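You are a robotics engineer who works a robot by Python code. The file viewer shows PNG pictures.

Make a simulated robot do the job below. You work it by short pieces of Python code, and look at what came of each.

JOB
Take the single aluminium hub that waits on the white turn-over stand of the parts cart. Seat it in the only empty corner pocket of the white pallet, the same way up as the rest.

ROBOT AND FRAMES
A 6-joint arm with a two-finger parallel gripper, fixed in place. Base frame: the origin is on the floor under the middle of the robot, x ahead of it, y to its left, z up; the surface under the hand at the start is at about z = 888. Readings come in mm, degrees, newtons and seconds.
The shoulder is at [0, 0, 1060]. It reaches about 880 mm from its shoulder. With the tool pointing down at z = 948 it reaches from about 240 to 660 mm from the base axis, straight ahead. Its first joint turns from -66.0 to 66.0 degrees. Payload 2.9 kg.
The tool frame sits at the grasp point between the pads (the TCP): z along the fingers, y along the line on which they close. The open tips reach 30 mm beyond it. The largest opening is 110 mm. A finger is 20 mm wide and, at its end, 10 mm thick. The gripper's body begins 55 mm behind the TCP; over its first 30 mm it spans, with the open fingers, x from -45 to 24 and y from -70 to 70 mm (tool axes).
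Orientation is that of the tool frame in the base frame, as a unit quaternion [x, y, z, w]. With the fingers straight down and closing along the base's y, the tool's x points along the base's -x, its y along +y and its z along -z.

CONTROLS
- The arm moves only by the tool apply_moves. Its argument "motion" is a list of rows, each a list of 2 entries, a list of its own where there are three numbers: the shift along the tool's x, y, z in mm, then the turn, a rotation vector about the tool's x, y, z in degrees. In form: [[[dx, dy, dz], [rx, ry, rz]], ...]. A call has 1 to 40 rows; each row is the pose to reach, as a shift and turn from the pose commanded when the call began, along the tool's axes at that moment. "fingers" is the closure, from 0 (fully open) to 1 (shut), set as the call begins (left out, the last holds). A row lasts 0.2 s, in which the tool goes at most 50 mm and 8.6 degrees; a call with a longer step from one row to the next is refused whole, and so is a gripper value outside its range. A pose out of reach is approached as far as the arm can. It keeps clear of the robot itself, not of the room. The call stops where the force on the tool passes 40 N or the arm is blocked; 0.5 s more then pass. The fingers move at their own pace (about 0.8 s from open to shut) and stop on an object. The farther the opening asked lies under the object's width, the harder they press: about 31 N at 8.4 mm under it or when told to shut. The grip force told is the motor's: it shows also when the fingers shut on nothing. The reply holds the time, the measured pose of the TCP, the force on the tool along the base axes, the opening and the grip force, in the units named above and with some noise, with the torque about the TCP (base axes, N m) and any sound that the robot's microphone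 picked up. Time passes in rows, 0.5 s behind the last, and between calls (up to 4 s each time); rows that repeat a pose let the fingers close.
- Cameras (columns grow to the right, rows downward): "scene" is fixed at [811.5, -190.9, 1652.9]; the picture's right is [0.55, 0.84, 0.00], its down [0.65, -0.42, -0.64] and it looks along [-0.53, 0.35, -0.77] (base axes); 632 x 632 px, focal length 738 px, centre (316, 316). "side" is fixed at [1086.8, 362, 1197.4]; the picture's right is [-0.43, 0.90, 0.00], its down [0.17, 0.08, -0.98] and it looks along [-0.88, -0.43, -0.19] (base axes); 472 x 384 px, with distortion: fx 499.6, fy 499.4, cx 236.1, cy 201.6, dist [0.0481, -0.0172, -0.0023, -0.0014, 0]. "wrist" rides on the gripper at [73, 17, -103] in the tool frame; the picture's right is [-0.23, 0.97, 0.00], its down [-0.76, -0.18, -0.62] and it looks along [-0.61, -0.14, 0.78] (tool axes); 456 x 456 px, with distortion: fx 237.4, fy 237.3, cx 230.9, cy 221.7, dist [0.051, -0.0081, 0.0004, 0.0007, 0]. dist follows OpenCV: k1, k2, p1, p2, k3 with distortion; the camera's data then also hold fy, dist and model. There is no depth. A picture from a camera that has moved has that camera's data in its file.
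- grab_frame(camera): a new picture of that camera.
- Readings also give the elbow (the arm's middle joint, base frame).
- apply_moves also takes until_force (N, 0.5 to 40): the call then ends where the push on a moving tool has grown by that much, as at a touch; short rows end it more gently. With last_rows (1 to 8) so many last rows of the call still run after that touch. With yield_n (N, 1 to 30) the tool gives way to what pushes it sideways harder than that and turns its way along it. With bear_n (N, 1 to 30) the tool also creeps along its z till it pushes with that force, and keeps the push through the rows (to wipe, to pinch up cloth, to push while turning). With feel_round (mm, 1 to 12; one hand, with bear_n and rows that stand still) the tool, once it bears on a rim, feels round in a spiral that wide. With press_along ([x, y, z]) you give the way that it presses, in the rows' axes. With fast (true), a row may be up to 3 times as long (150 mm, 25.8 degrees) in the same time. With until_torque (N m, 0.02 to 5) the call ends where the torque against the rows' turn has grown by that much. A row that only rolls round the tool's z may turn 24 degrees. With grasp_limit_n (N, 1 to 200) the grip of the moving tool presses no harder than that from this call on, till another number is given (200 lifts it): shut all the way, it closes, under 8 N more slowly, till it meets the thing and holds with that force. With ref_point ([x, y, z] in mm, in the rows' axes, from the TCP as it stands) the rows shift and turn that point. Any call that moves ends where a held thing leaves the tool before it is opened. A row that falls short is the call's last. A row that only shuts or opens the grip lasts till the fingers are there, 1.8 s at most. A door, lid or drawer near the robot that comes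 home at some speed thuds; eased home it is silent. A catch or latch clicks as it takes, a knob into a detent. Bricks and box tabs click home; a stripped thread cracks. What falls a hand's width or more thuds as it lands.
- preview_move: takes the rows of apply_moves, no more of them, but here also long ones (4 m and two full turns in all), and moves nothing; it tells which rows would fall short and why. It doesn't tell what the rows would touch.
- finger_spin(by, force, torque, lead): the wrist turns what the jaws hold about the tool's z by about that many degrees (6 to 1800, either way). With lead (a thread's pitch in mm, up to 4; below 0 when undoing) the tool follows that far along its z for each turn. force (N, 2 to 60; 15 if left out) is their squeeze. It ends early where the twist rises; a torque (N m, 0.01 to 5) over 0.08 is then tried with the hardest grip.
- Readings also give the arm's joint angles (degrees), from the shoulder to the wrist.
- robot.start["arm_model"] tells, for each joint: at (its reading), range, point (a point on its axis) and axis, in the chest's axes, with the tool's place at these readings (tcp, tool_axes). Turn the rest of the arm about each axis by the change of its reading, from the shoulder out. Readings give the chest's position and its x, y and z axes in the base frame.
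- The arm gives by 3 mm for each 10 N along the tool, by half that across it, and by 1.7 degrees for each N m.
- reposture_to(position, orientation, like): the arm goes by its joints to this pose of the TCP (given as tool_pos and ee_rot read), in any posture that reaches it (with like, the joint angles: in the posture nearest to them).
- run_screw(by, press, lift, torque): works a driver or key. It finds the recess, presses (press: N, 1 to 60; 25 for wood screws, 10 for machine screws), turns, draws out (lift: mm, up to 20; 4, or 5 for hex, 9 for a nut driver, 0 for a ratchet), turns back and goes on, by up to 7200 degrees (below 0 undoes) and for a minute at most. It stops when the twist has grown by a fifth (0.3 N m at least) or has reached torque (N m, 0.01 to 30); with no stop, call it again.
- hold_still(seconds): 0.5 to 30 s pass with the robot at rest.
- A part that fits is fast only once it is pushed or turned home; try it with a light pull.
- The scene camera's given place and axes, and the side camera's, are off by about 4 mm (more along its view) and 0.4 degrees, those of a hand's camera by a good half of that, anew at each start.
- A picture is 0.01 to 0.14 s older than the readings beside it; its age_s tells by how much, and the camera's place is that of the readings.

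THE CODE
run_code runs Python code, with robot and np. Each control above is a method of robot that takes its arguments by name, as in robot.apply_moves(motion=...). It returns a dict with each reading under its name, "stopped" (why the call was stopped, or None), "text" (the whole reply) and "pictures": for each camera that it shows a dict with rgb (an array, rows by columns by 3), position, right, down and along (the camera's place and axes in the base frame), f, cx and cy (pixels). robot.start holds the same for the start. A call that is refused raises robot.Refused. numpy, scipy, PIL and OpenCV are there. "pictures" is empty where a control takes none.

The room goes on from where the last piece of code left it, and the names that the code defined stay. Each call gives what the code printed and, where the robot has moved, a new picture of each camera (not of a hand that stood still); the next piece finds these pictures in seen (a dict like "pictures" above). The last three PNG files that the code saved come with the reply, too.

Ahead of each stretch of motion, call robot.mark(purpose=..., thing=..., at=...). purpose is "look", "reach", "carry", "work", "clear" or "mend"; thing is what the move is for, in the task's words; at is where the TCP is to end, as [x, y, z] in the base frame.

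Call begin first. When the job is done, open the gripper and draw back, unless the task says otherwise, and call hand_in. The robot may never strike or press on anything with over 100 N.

Request:
begin()

```text
The code runs in /workdir/runs/start0.
t: 0.0
tool_pos: [435.4, -172.6, 1198.6]
ee_rot: [-0.001, 1.0, 0.0, 0.0]
ft_force: [0.1, -0.4, 0.3]
ft_torque: [0.01, 0.0, 0.01]
width: 110.1
finger_force: 0.2
joint angles: [21.6, 20.3, 0.0, 73.8, 0.0, 85.9, -21.7]
elbow: [146.1, -59.0, 1392.6]
chest position: [0.5, 0.9, 1059.3]
chest axes: [[1.0, 0.0, 0.0], [0.0, 1.0, 0.0], [0.0, 0.0, 1.0]]
at 0 s; pictures: scene, wrist, side
```

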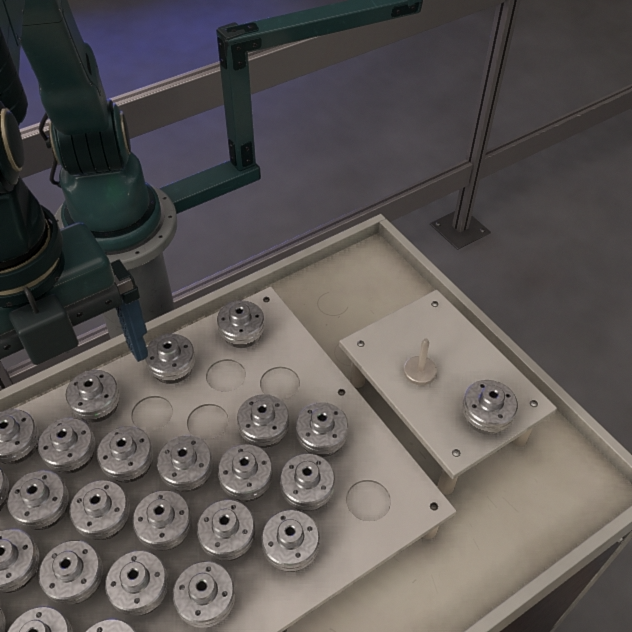

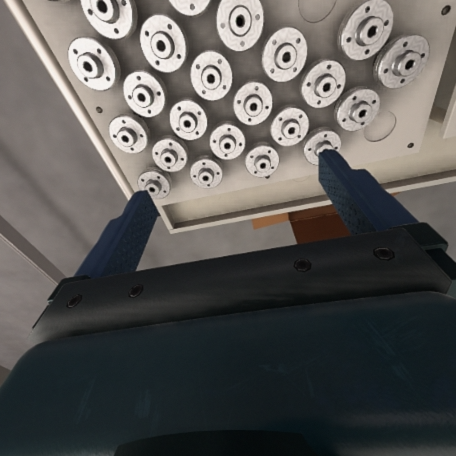

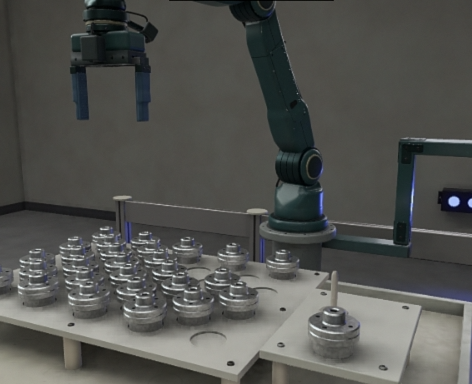

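```python
from PIL import Image
import cv2
print(robot.start.keys())
P=robot.start['pictures']
for k,v in P.items():
    print(k,{a:b for a,b in v.items() if a!='rgb'})
print(robot.start['arm_model'])
def crop(p,box,s,name):
    im=Image.fromarray(p['rgb'] if isinstance(p,dict) else p).crop(box)
    im=im.resize((int(im.width*s),int(im.height*s)),Image.BICUBIC); im.save(name)
crop(P['scene'],(380,310,560,470),5,'a.png')
crop(P['side'],(260,250,420,384),6,'b.png')
crop(P['side'],(110,240,310,384),5,'c.png')
```

```text
dict_keys(['stopped', 'text', 't', 'tool_pos', 'ee_rot', 'ft_force', 'ft_torque', 'width', 'finger_force', 'joint angles', 'elbow', 'chest position', 'chest axes', 'pictures', 'arm_model'])
scene {'position': array([ 811.5, -190.9, 1652.9]), 'right': array([0.5477, 0.8366, 0.    ]), 'down': array([ 0.6454, -0.4226, -0.6363]), 'along': array([-0.5324,  0.3485, -0.7714]), 'f': 738.3, 'cx': 316.0, 'cy': 316.0, 'age_s': 0.03}
wrist {'position': array([ 362.7, -156.4, 1302.5]), 'right': array([2.295e-01, 9.734e-01, 1.000e-04]), 'down': array([ 0.762 , -0.1798,  0.6222]), 'along': array([ 0.6056, -0.1427, -0.7828]), 'f': 237.4, 'cx': 230.9, 'cy': 221.7, 'fy': 237.3, 'dist': array([ 0.051 , -0.0081,  0.0004,  0.0007,  0.    ]), 'model': 'radial', 'age_s': 0.039}
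side {'position': array([1086.8,  362. , 1197.4]), 'right': array([-0.4338,  0.901 ,  0.    ]), 'down': array([ 0.1719,  0.0827, -0.9816]), 'along': array([-0.8845, -0.4259, -0.1907]), 'f': 499.6, 'cx': 236.1, 'cy': 201.6, 'fy': 499.4, 'dist': array([ 0.0481, -0.0172, -0.0023, -0.0014,  0.    ]), 'model': 'radial', 'age_s': 0.033}
{'at': [21.64, 20.33, 0.0, 73.81, 0.01, 85.87, -21.66], 'range': [[-64.0, 64.0], [-84.0, 118.0], [0.0, 0.0], [2.0, 147.0], [-84.0, 84.0], [-115.0, 115.0], [-172.0, 172.0]], 'point': [[0.0, 0.0, -119.0], [0.0, 0.0, 0.0], [35.6, -14.1, 103.3], [143.9, -57.1, 334.2], [379.7, -150.6, 345.0], [435.9, -172.9, 340.7], [435.8, -172.9, 274.7]], 'axis': [[0.0, 0.0, -1.0], [0.3687, 0.9295, 0.0], [0.0, 0.0, 0.0], [0.3687, 0.9295, 0.0], [-0.0671, 0.0266, -0.9974], [0.369, 0.9294, 0.0], [-0.0002, 0.0001, -1.0]], 'slides': [False, False, False, False, False, False, False], 'tcp': [435.8, -172.9, 139.7], 'tool_axes': [[-1.0, 0.0, 0.0002], [0.0, 1.0, 0.0001], [-0.0002, 0.0001, -1.0]]}
at 0 s; pictures: a.png, b.png, c.png
```

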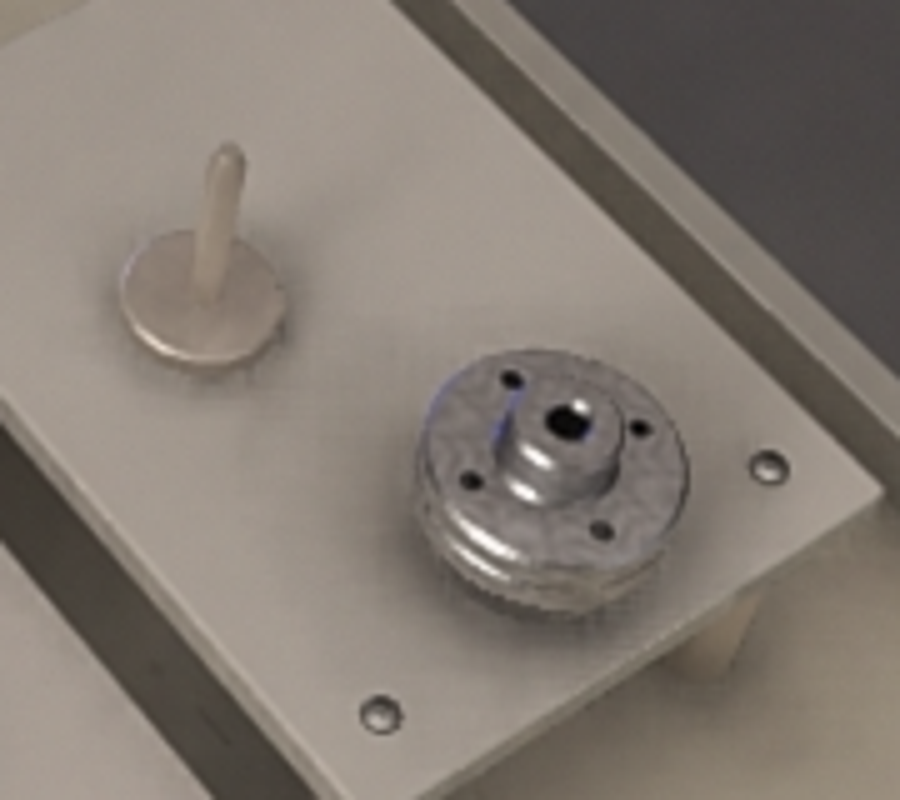

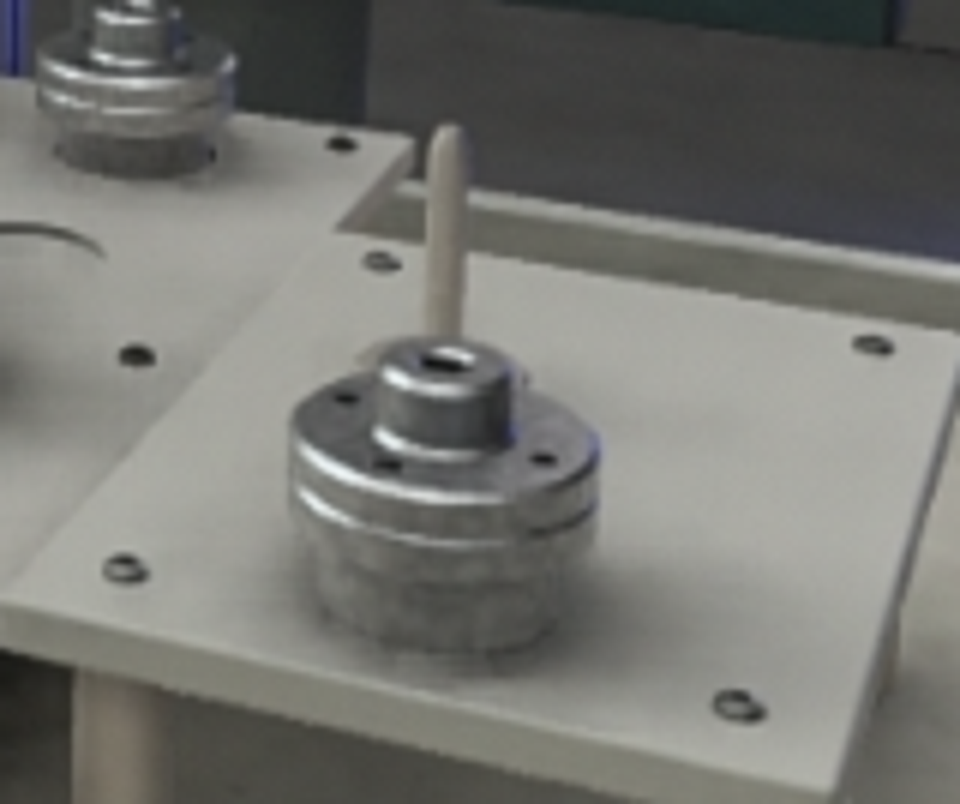

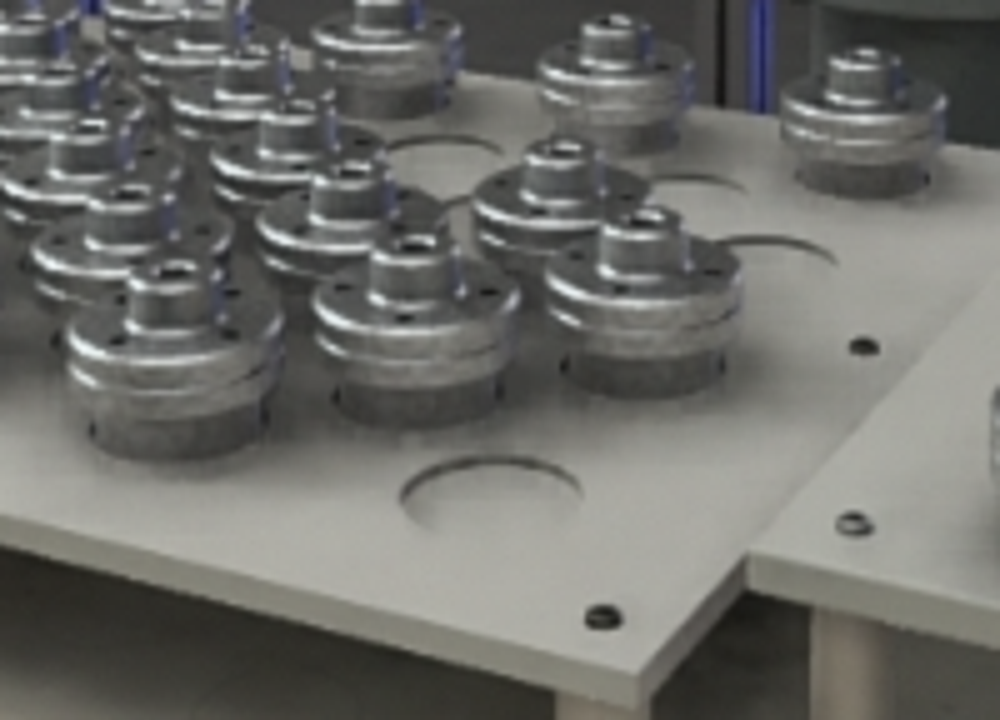

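```python
def K(c): return np.array([[c['f'],0,c['cx']],[0,c.get('fy',c['f']),c['cy']],[0,0,1.]])
def Rm(c):
    R=np.array([c['right'],c['down'],c['along']],float)
    u,s,vt=np.linalg.svd(R); return u@vt
def ray(c,uv):
    d=np.array(c.get('dist',np.zeros(5)),float)
    p=cv2.undistortPoints(np.array([[uv]],float),K(c),d)[0,0]
    v=Rm(c).T@np.array([p[0],p[1],1]); return np.array(c['position'],float),v/np.linalg.norm(v)
def proj(c,X):
    X=np.atleast_2d(np.array(X,float))
    Y=(X-c['position'])@Rm(c).T
    d=np.array(c.get('dist',np.zeros(5)),float)
    return cv2.projectPoints(Y,np.zeros(3),np.zeros(3),K(c),d)[0][:,0]
def onz(c,uv,z):
    o,v=ray(c,uv); return o+v*(z-o[2])/v[2]
def tri(*obs):
    A=np.zeros((3,3));b=np.zeros(3);rs=[]
    for c,uv in obs:
        o,v=ray(c,uv);M=np.eye(3)-np.outer(v,v);A+=M;b+=M@o;rs.append((o,M))
    X=np.linalg.solve(A,b); return X.round(1),[round(float(np.linalg.norm(M@(X-o))),1) for o,M in rs]
S,D,W=P['scene'],P['side'],P['wrist']
def uc(box,s,p): return (box[0]+(p[0]+.5)/s-.5, box[1]+(p[1]+.5)/s-.5)
A=lambda *p:uc((380,310),5,p)
B=lambda *p:uc((260,250),6,p)
C=lambda *p:uc((110,240),5,p)
print('hubtop',tri((S,A(568,420)),(D,B(445,359))))
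print('pintop',tri((S,A(229,148)),(D,B(449,126))))
print('screw',tri((S,A(381,714)),(D,B(125,569))))
print('screw',tri((S,A(769,467)),(D,B(739,705))))
print('corner',tri((S,A(884,489)),(D,B(832,792))))
print('pocket',tri((S,(368,500)),(D,C(491,495))))
print('pal screw',tri((S,(434,506)),(D,C(603,617))),tri((S,(434,506)),(D,C(603,617)),(W,(410,145))))
print('pal screw',tri((S,(341,392)),(D,C(863,346))))
crop(S,(250,420,470,590),5,'a.png')
crop(W,(290,20,456,180),6,'b.png')
crop(S,(0,260,470,632),2.4,'c.png')
```

```text
hubtop (array([536.8, 225.5, 960.5]), [0.6, 0.6])
pintop (array([443.4, 201.1, 976. ]), [0.7, 0.7])
screw (array([553.9, 166.2, 910.9]), [0.9, 0.9])
screw (array([553. , 286.7, 910.2]), [0.6, 0.6])
corner (array([571.9, 306.1, 908.2]), [0.9, 0.9])
pocket (array([538.5,  56.7, 888.2]), [1.0, 1.0])
pal screw (array([584.6, 113.3, 889.1]), [1.0, 1.0]) (array([586.3, 111.6, 889.7]), [2.9, 1.5, 4.0])
pal screw (array([403.9, 112.6, 889.2]), [0.8, 0.8])
at 0 s; pictures: a.png, b.png, c.png
```

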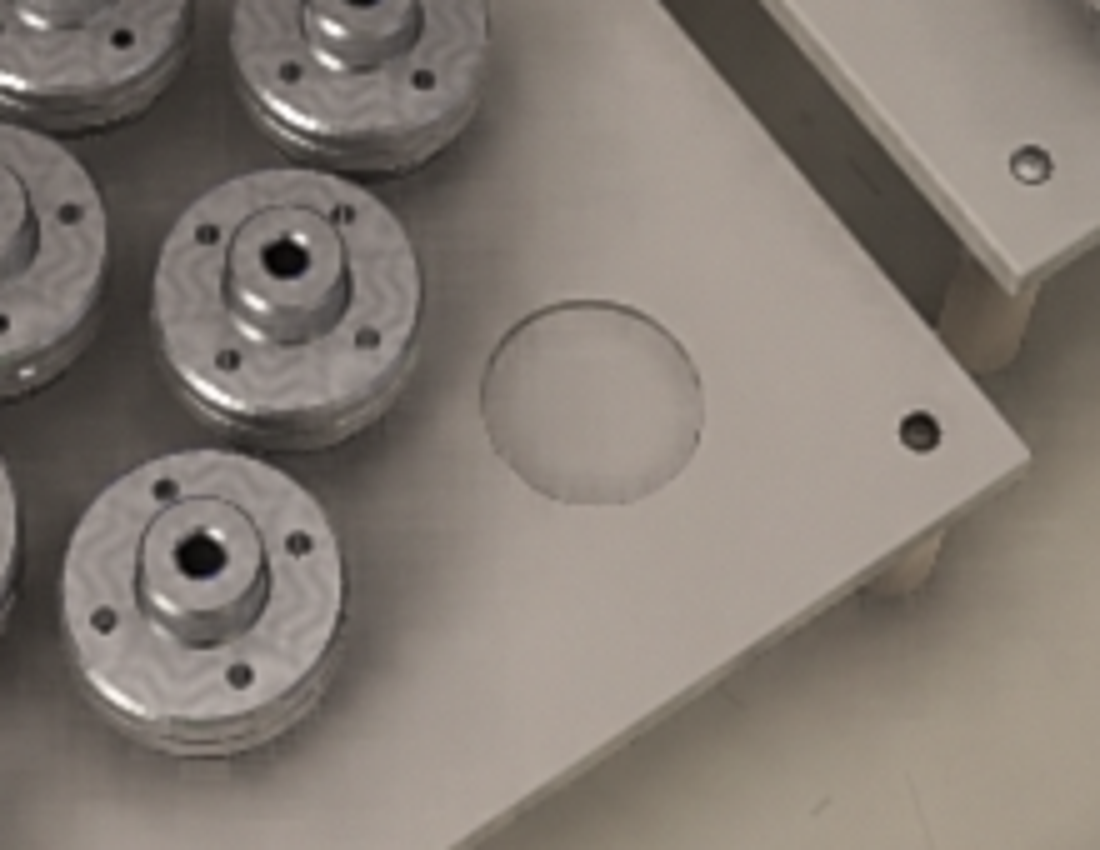

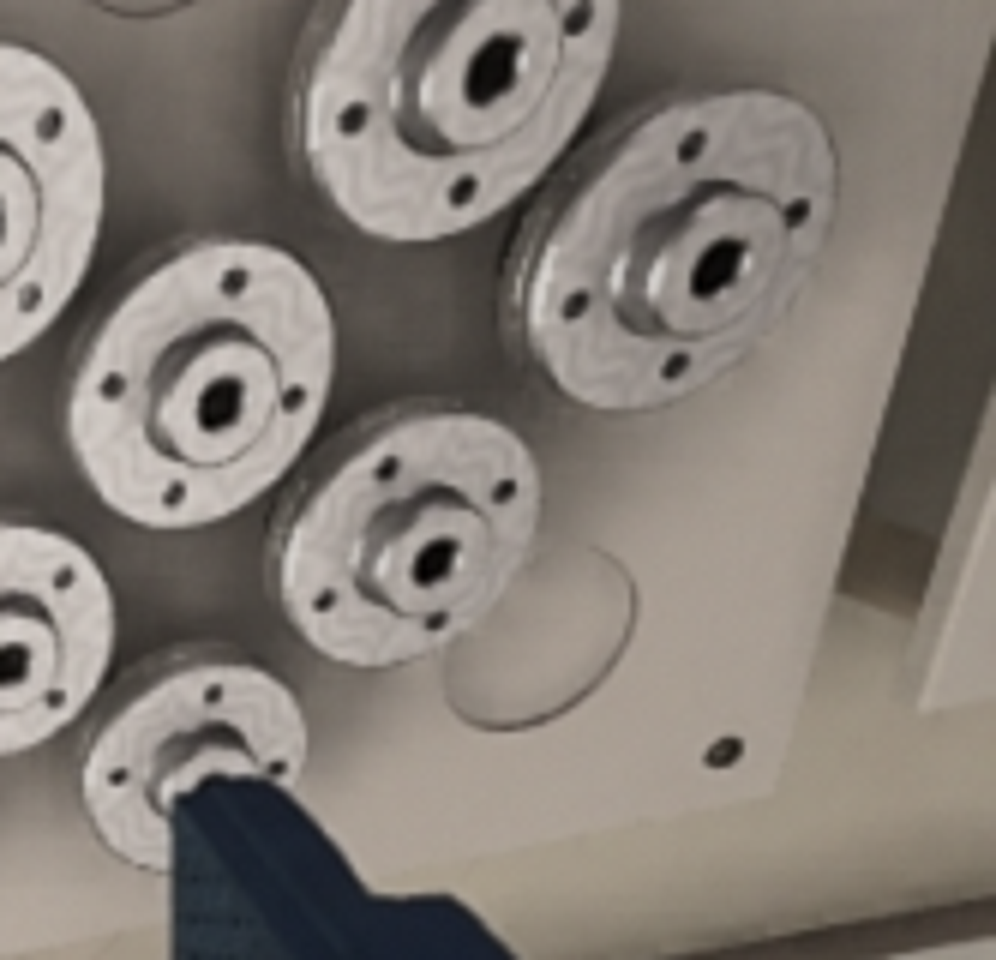

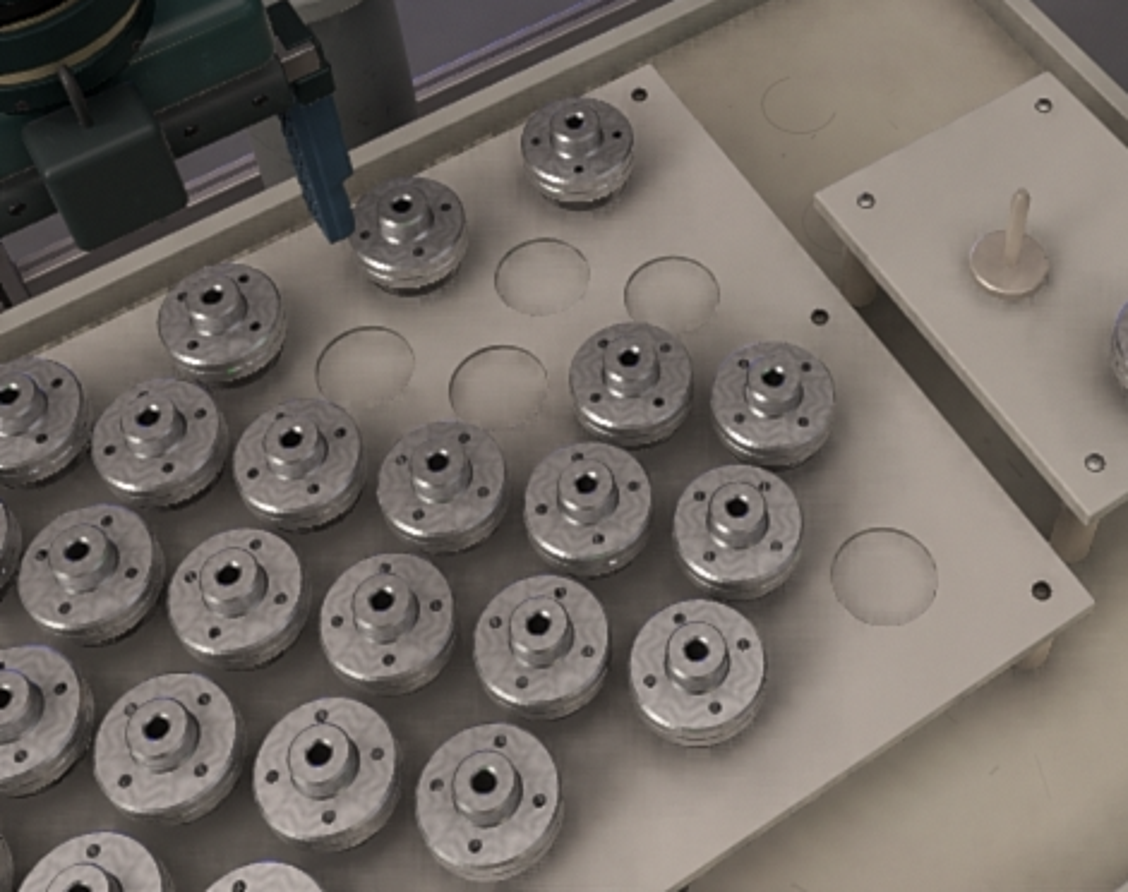

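```python
def avg(cam,n=8):
    fs=[]
    for i in range(n):
        r=robot.grab_frame(camera=cam); fs.append(r['pictures'][cam])
    c=dict(fs[-1]); c['f32']=np.mean([f['rgb'].astype(float) for f in fs],0); c['rgb']=c['f32'].round().astype(np.uint8)
    for k in ['position','right','down','along']:
        c[k]=np.mean([f[k] for f in fs],0)
    c['r']=r
    return c
S=avg('scene');D=avg('side');W=avg('wrist')
print(W['position'],W['r']['text'])
crop(S,(440,360,540,450),10,'a.png')
crop(D,(295,295,375,370),12,'b.png')
crop(D,(110,270,270,360),7,'c.png')
```

```text
[ 362.7 -156.4 1302.5] taken
at 0 s; pictures: a.png, b.png, c.png
```

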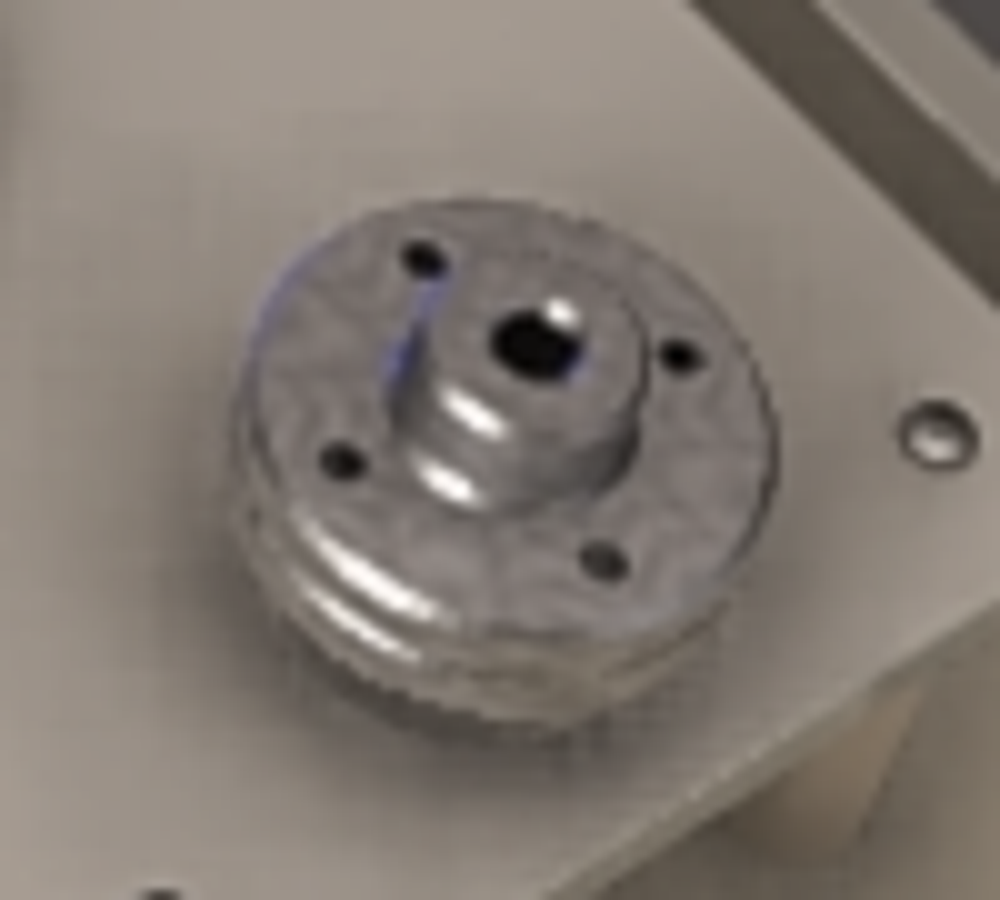

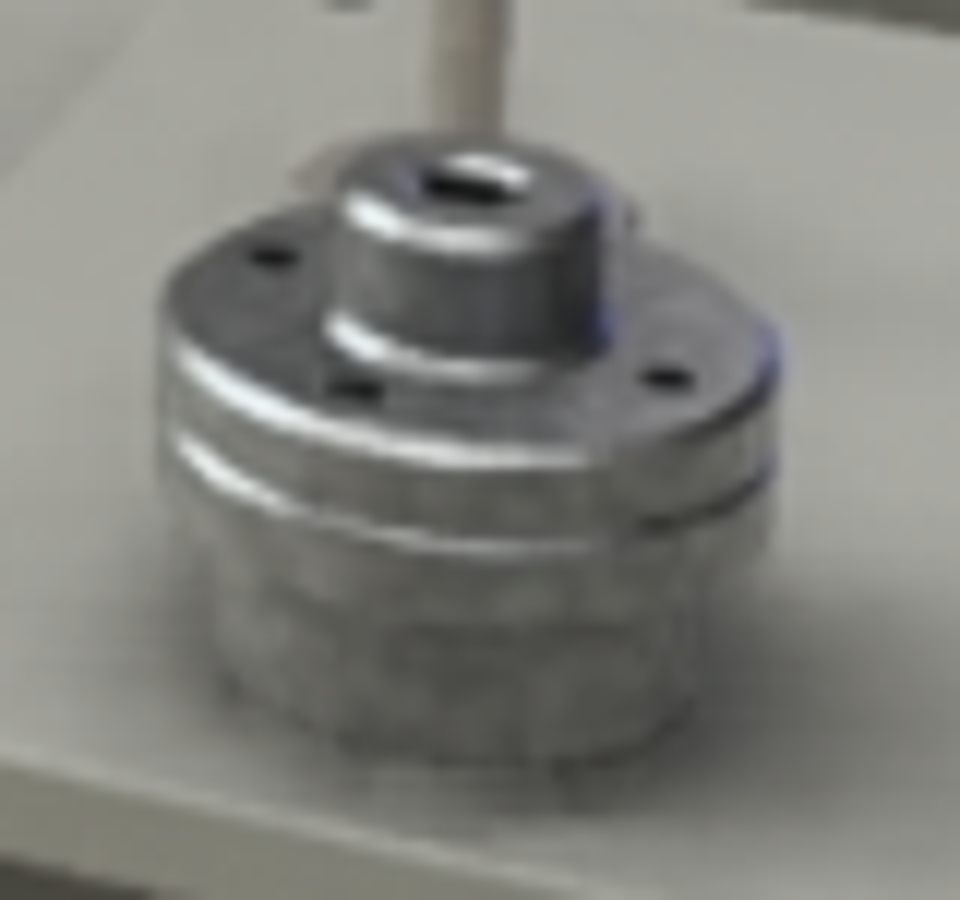

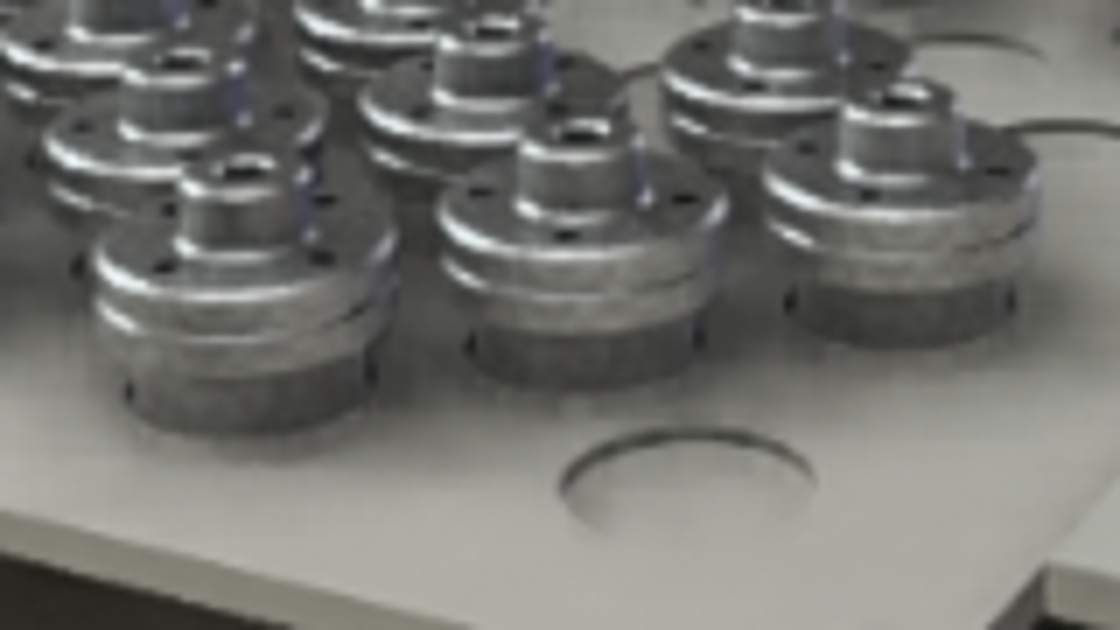

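```python
from PIL import ImageDraw
A=lambda *p:uc((440,360),10,p)
B=lambda *p:uc((295,295),12,p)
C=lambda *p:uc((110,270),7,p)
h=[tri((S,A(343,461)),(D,B(272,256))),tri((S,A(603,562)),(D,B(355,388))),tri((S,A(680,355)),(D,B(667,378)))]
print(h)
z=np.mean([x[0][2] for x in h])
hs=np.array([onz(S,A(*p),z) for p in [(343,461),(603,562),(680,355),(424,260)]]);print(hs,hs.mean(0))
print('top',tri((S,A(538,340)),(D,B(470,180))))
E=lambda *p:uc((250,420),5,p)
print('n1',tri((S,E(286,257)),(D,C(580,131))))
print('n2',tri((S,E(200,555)),(D,C(245,169))))
print('n3',tri((S,(321.5,416.5)),(D,C(900,96))))
def circ(c,r,z,n=90):
    t=np.linspace(0,2*np.pi,n); return np.c_[c[0]+r*np.cos(t),c[1]+r*np.sin(t),np.full(n,z)]
def over(cam,box,s,curves,name):
    im=Image.fromarray(cam['rgb']).crop(box); im=im.resize((int(im.width*s),int(im.height*s)),Image.BICUBIC)
    d=ImageDraw.Draw(im)
    cols=['red','lime','cyan','yellow','magenta','orange','white']
    for i,cv in enumerate(curves):
        p=(proj(cam,cv)+.5-np.array(box[:2]))*s-.5
        for q in p: d.ellipse([q[0]-1,q[1]-1,q[0]+1,q[1]+1],fill=cols[i%7])
    im.save(name)
def hubm(c,z0): return [circ(c,13.5,z0+51),circ(c,13.5,z0+36),circ(c,30,z0+35),circ(c,30,z0+17),circ(c,24,z0)]
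hc=hs.mean(0)
over(S,(440,360,540,450),10,hubm(hc,909.5),'a.png')
over(D,(295,295,375,370),12,hubm(hc,909.5),'b.png')
over(S,(320,460,420,540),10,[circ((538.5,56.7),25,888.2)],'c.png')
```

```text
[(array([531.6, 204.5, 946.4]), [0.9, 0.9]), (array([557.5, 220.3, 946.2]), [0.7, 0.7]), (array([541.5, 246.5, 945.9]), [0.7, 0.7])]
[[530.95059416 205.54186865 946.16666667]
 [556.97638382 221.03723351 946.16666667]
 [541.14437713 247.108792   946.16666667]
 [515.27681035 231.38452349 946.16666667]] [536.08704136 226.26810441 946.16666667]
top (array([536.9, 225.5, 960.4]), [0.8, 0.8])
n1 (array([492.1,   6.1, 935.2]), [0.9, 0.9])
n2 (array([538.6, -44.5, 934.8]), [0.9, 0.9])
n3 (array([443.8,  56.9, 935. ]), [1.1, 1.1])
at 0 s; pictures: a.png, b.png, c.png
```

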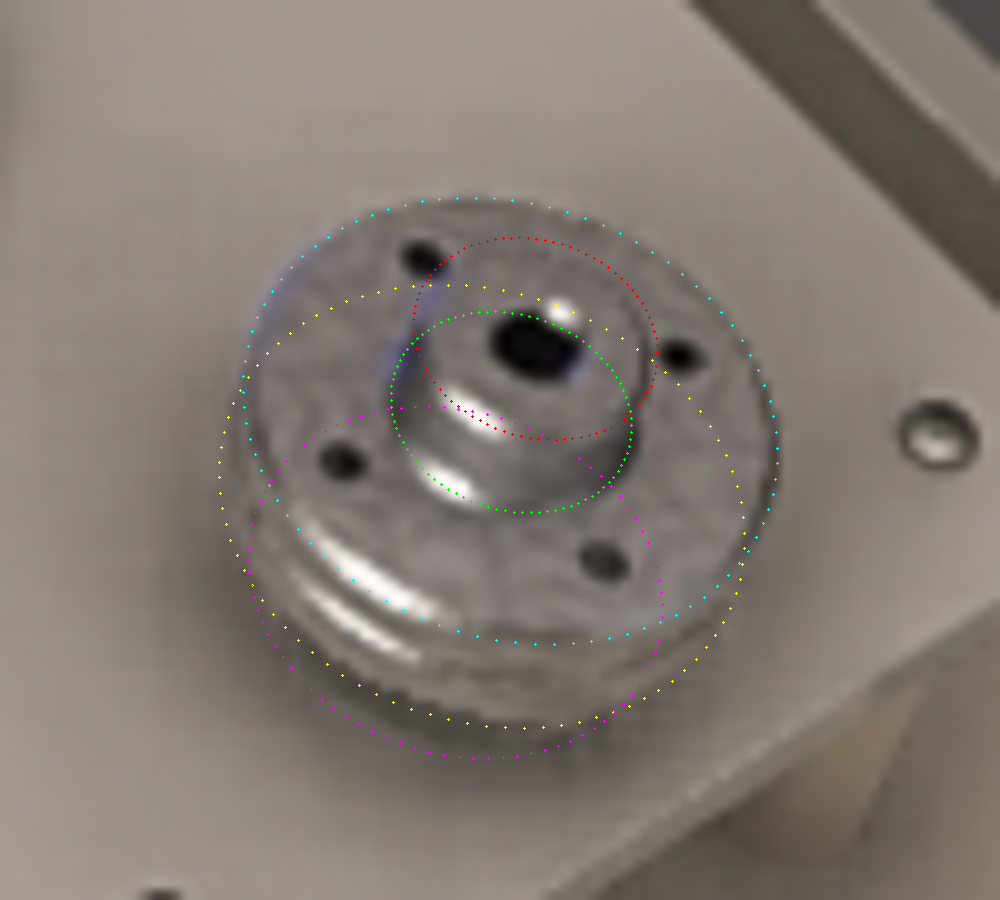

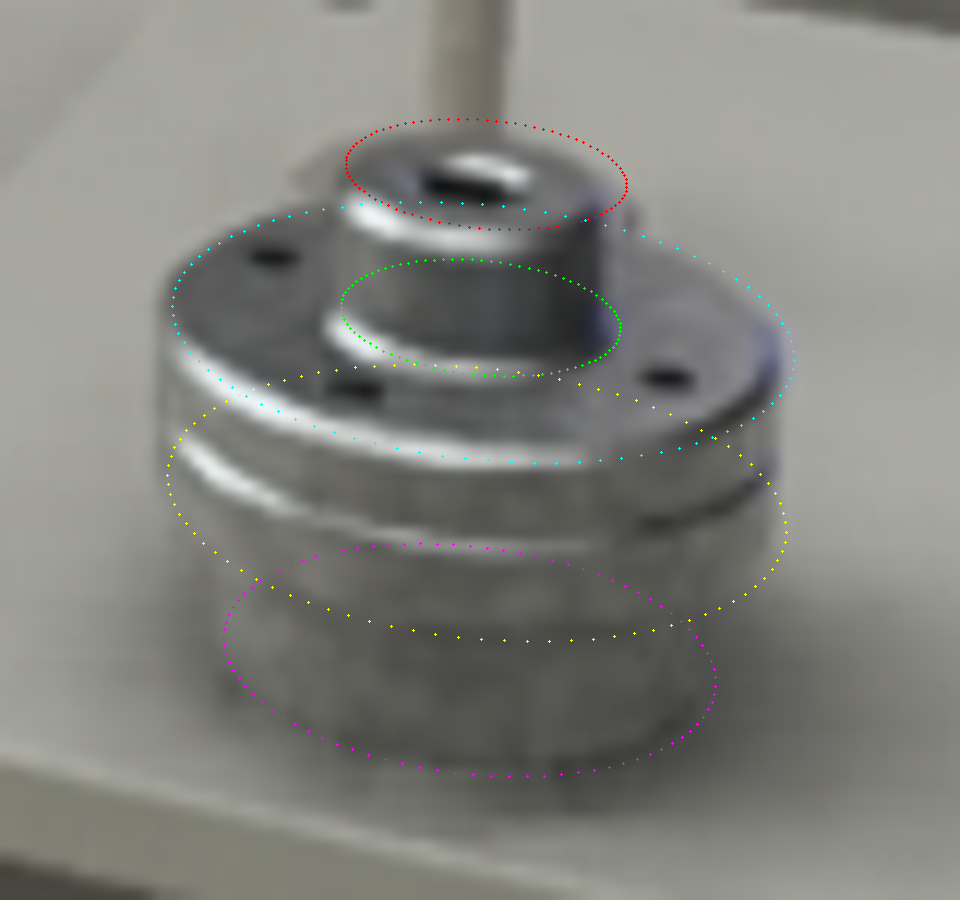

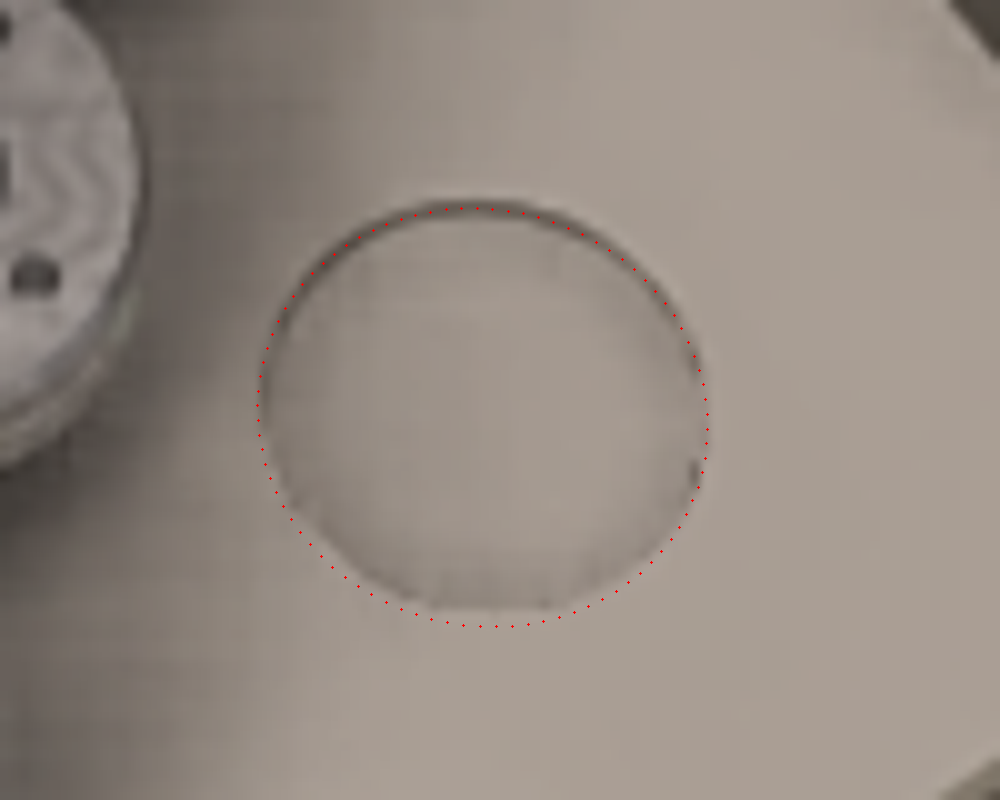

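```python
from scipy.spatial.transform import Rotation as Ro
R0=Ro.from_quat([0,1,0,0])
cmd={'p':np.array([435.8,-172.9,1199.5]),'R':R0}
def rows_for(ps,Rs):
    return [[list(map(float,cmd['R'].inv().apply(p-cmd['p']))),list(map(float,(cmd['R'].inv()*R).as_rotvec(degrees=True)))] for p,R in zip(ps,Rs)]
def line(p,R,n):
    p=np.array(p,float); s=(1-np.cos(np.pi*np.arange(1,n+1)/n))/2
    rv=(cmd['R'].inv()*R).as_rotvec()
    return [cmd['p']+(p-cmd['p'])*a for a in s],[cmd['R']*Ro.from_rotvec(rv*a) for a in s]
def go(ps,Rs,**k):
    r=robot.apply_moves(motion=rows_for(ps,Rs),**k)
    cmd['p']=np.array(ps[-1],float);cmd['R']=Rs[-1]
    print(r['text']); return r
RG=Ro.from_euler('z',20,degrees=True)*R0
tgt=[536.5,225.5,1015]
ps,Rs=line(tgt,RG,17)
print(robot.preview_move(motion=rows_for(ps+[np.array([536.5,225.5,950]),np.array([538,57,925])],Rs+[RG,RG]))['text'])
robot.mark(purpose='reach',thing='aluminium hub on the turn-over stand',at=tgt)
r=go(ps,Rs,fingers=0.25)
```

```text
every row is in reach
t: 4.0
tool_pos: [535.7, 225.6, 1014.3]
ee_rot: [-0.172, 0.985, 0.0, 0.002]
ft_force: [0.4, 0.1, -0.1]
ft_torque: [0.02, 0.01, -0.01]
width: 83.1
finger_force: 0.1
joint angles: [-22.9, 44.6, 0.0, 66.5, 0.2, 68.8, 2.9]
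elbow: [256.7, 108.0, 1299.9]
joints allow a turn about the tool's z of: [170.0, -170.0]
chest position: [0.5, 0.9, 1059.3]
chest axes: [[1.0, 0.0, 0.0], [0.0, 1.0, 0.0], [0.0, 0.0, 1.0]]
at 4 s; pictures: scene, wrist, side
```

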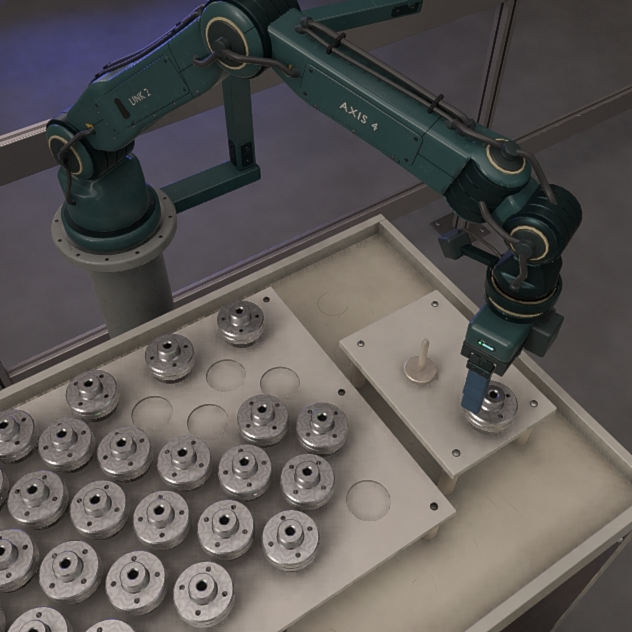

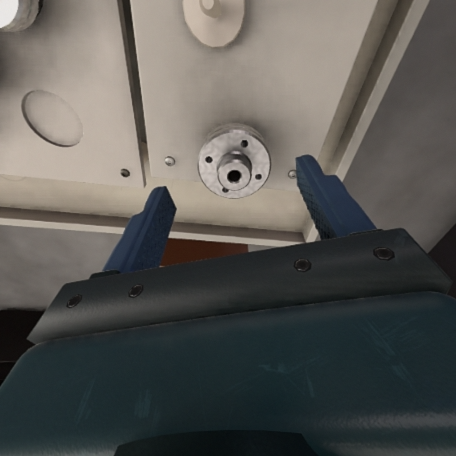

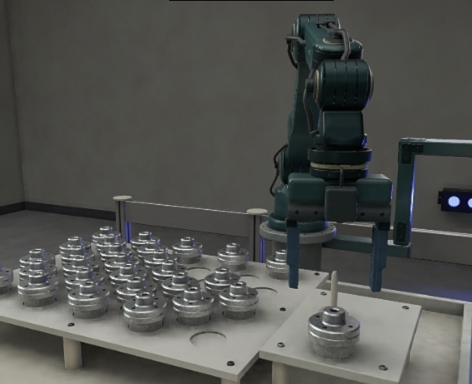

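```python
S1=avg('scene',4);D1=avg('side',4);W1=avg('wrist',6)
print({k:v for k,v in W1.items() if k not in('rgb','f32','r')})
r1=r
def tips(p,R,w,z=30):
    out=[]
    for s in(-1,1):
        c=[(-10,s*w/2,z),(10,s*w/2,z),(10,s*(w/2+10),z),(-10,s*(w/2+10),z),(-10,s*w/2,z)]
        c=np.array(c,float); pts=np.vstack([np.linspace(c[i],c[i+1],10) for i in range(4)])
        out.append(p+R.apply(pts))
    return np.vstack(out)
T1=tips(np.array(r['tool_pos']),Ro.from_quat(r['ee_rot']),83.1)
over(W1,(135,105,335,235),6,hubm(hc,909.5)+[T1],'a.png')
over(D1,(270,240,400,370),8,hubm(hc,909.5)+[T1],'b.png')
over(S1,(440,340,560,450),8,hubm(hc,909.5)+[T1],'c.png')
```

```text
{'position': array([ 461. ,  216.3, 1116.2]), 'right': array([-1.169e-01,  9.932e-01, -3.000e-04]), 'down': array([0.7747, 0.0913, 0.6256]), 'along': array([ 0.6214,  0.0729, -0.78  ]), 'f': 237.4, 'cx': 230.9, 'cy': 221.7, 'fy': 237.3, 'dist': array([ 0.051 , -0.0081,  0.0004,  0.0007,  0.    ]), 'model': 'radial', 'age_s': 0.041}
at 4 s; pictures: a.png, b.png, c.png
```

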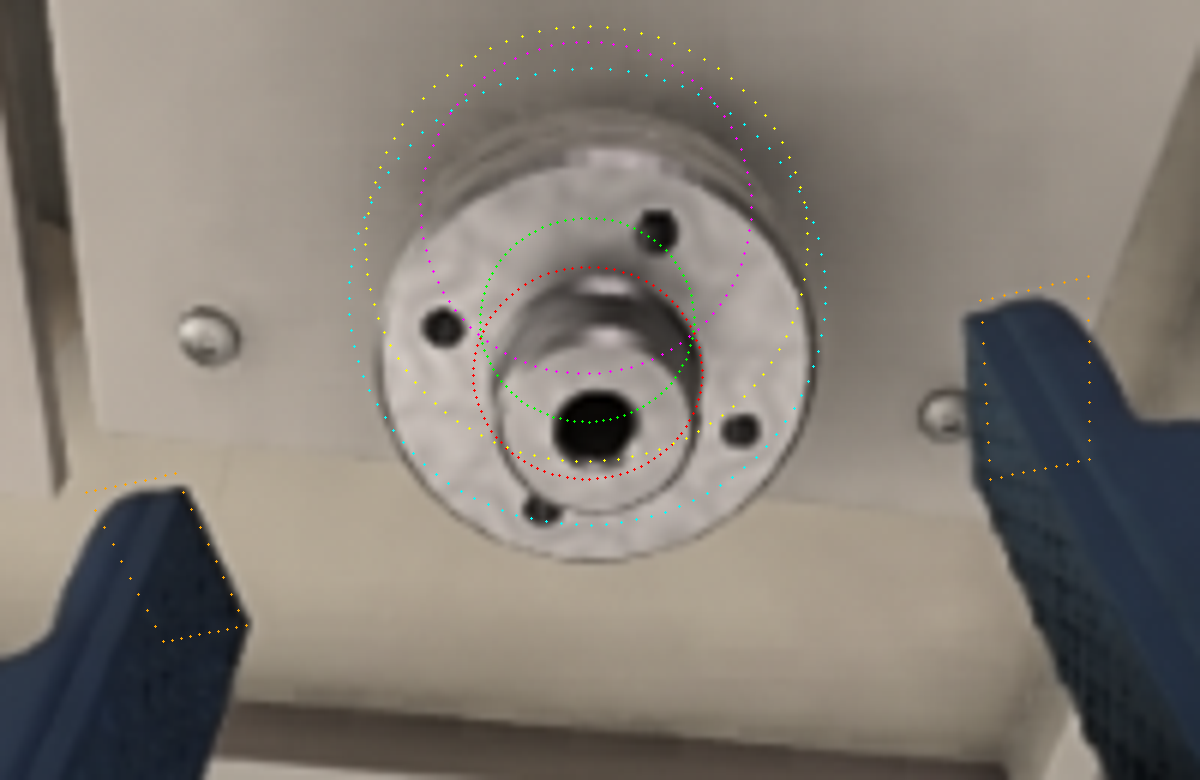

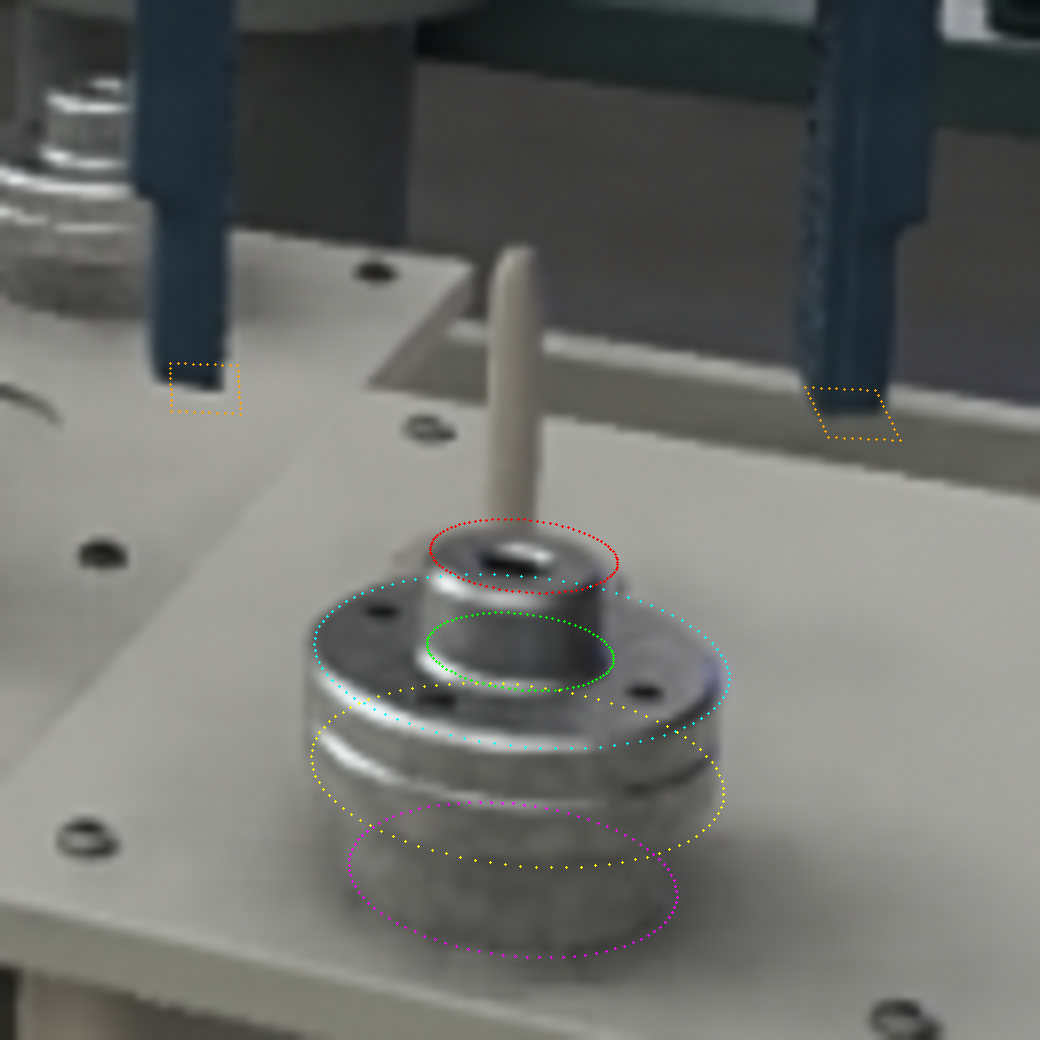

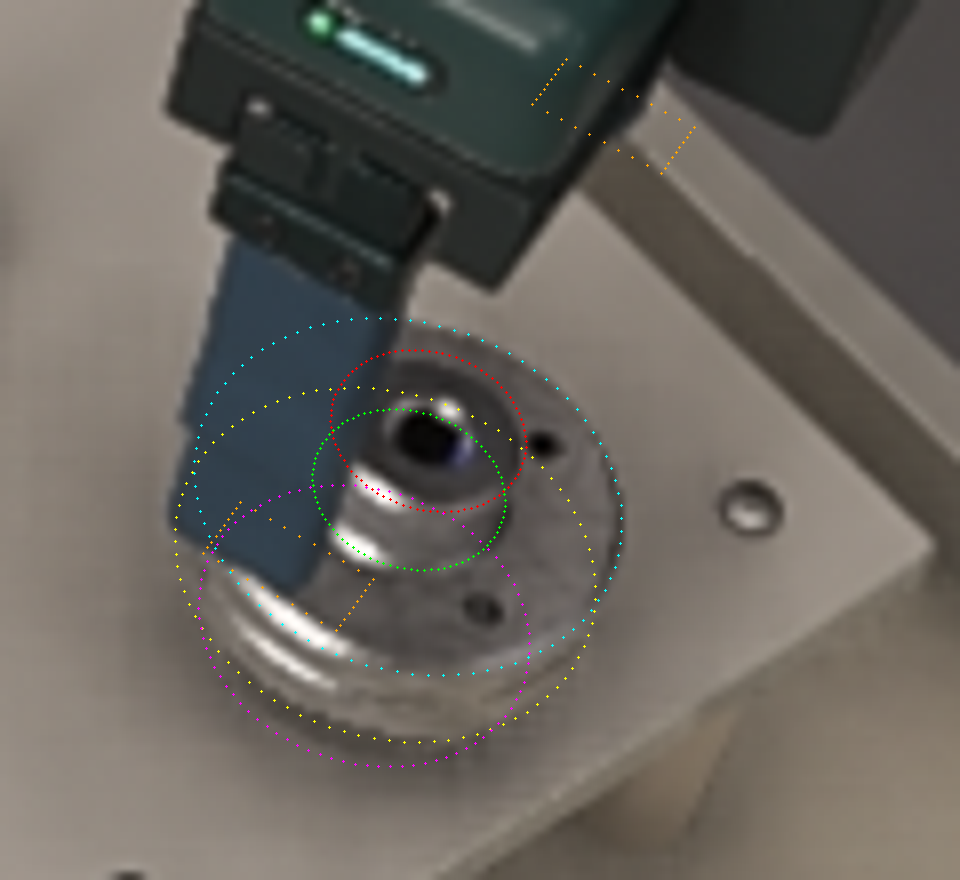

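```python
crop(W1,(0,70,180,200),6,'a.png')
crop(W,(50,0,456,240),3,'b.png')
T0=tips(np.array([435.6,-172.7,1198.8]),R0,110.1)
over(D,(60,80,170,140),8,[T0],'c1.png');over(S,(100,310,210,380),8,[T0],'c2.png')
a,b=Image.open('c1.png'),Image.open('c2.png');c=Image.new('RGB',(880,a.height+b.height));c.paste(a,(0,0));c.paste(b,(0,a.height));c.save('c.png')
crop(W1,(0,70,180,200),6,'a.png')
crop(W,(50,0,456,240),3,'b.png')
```

```text
at 4 s; pictures: c.png, a.png, b.png
```

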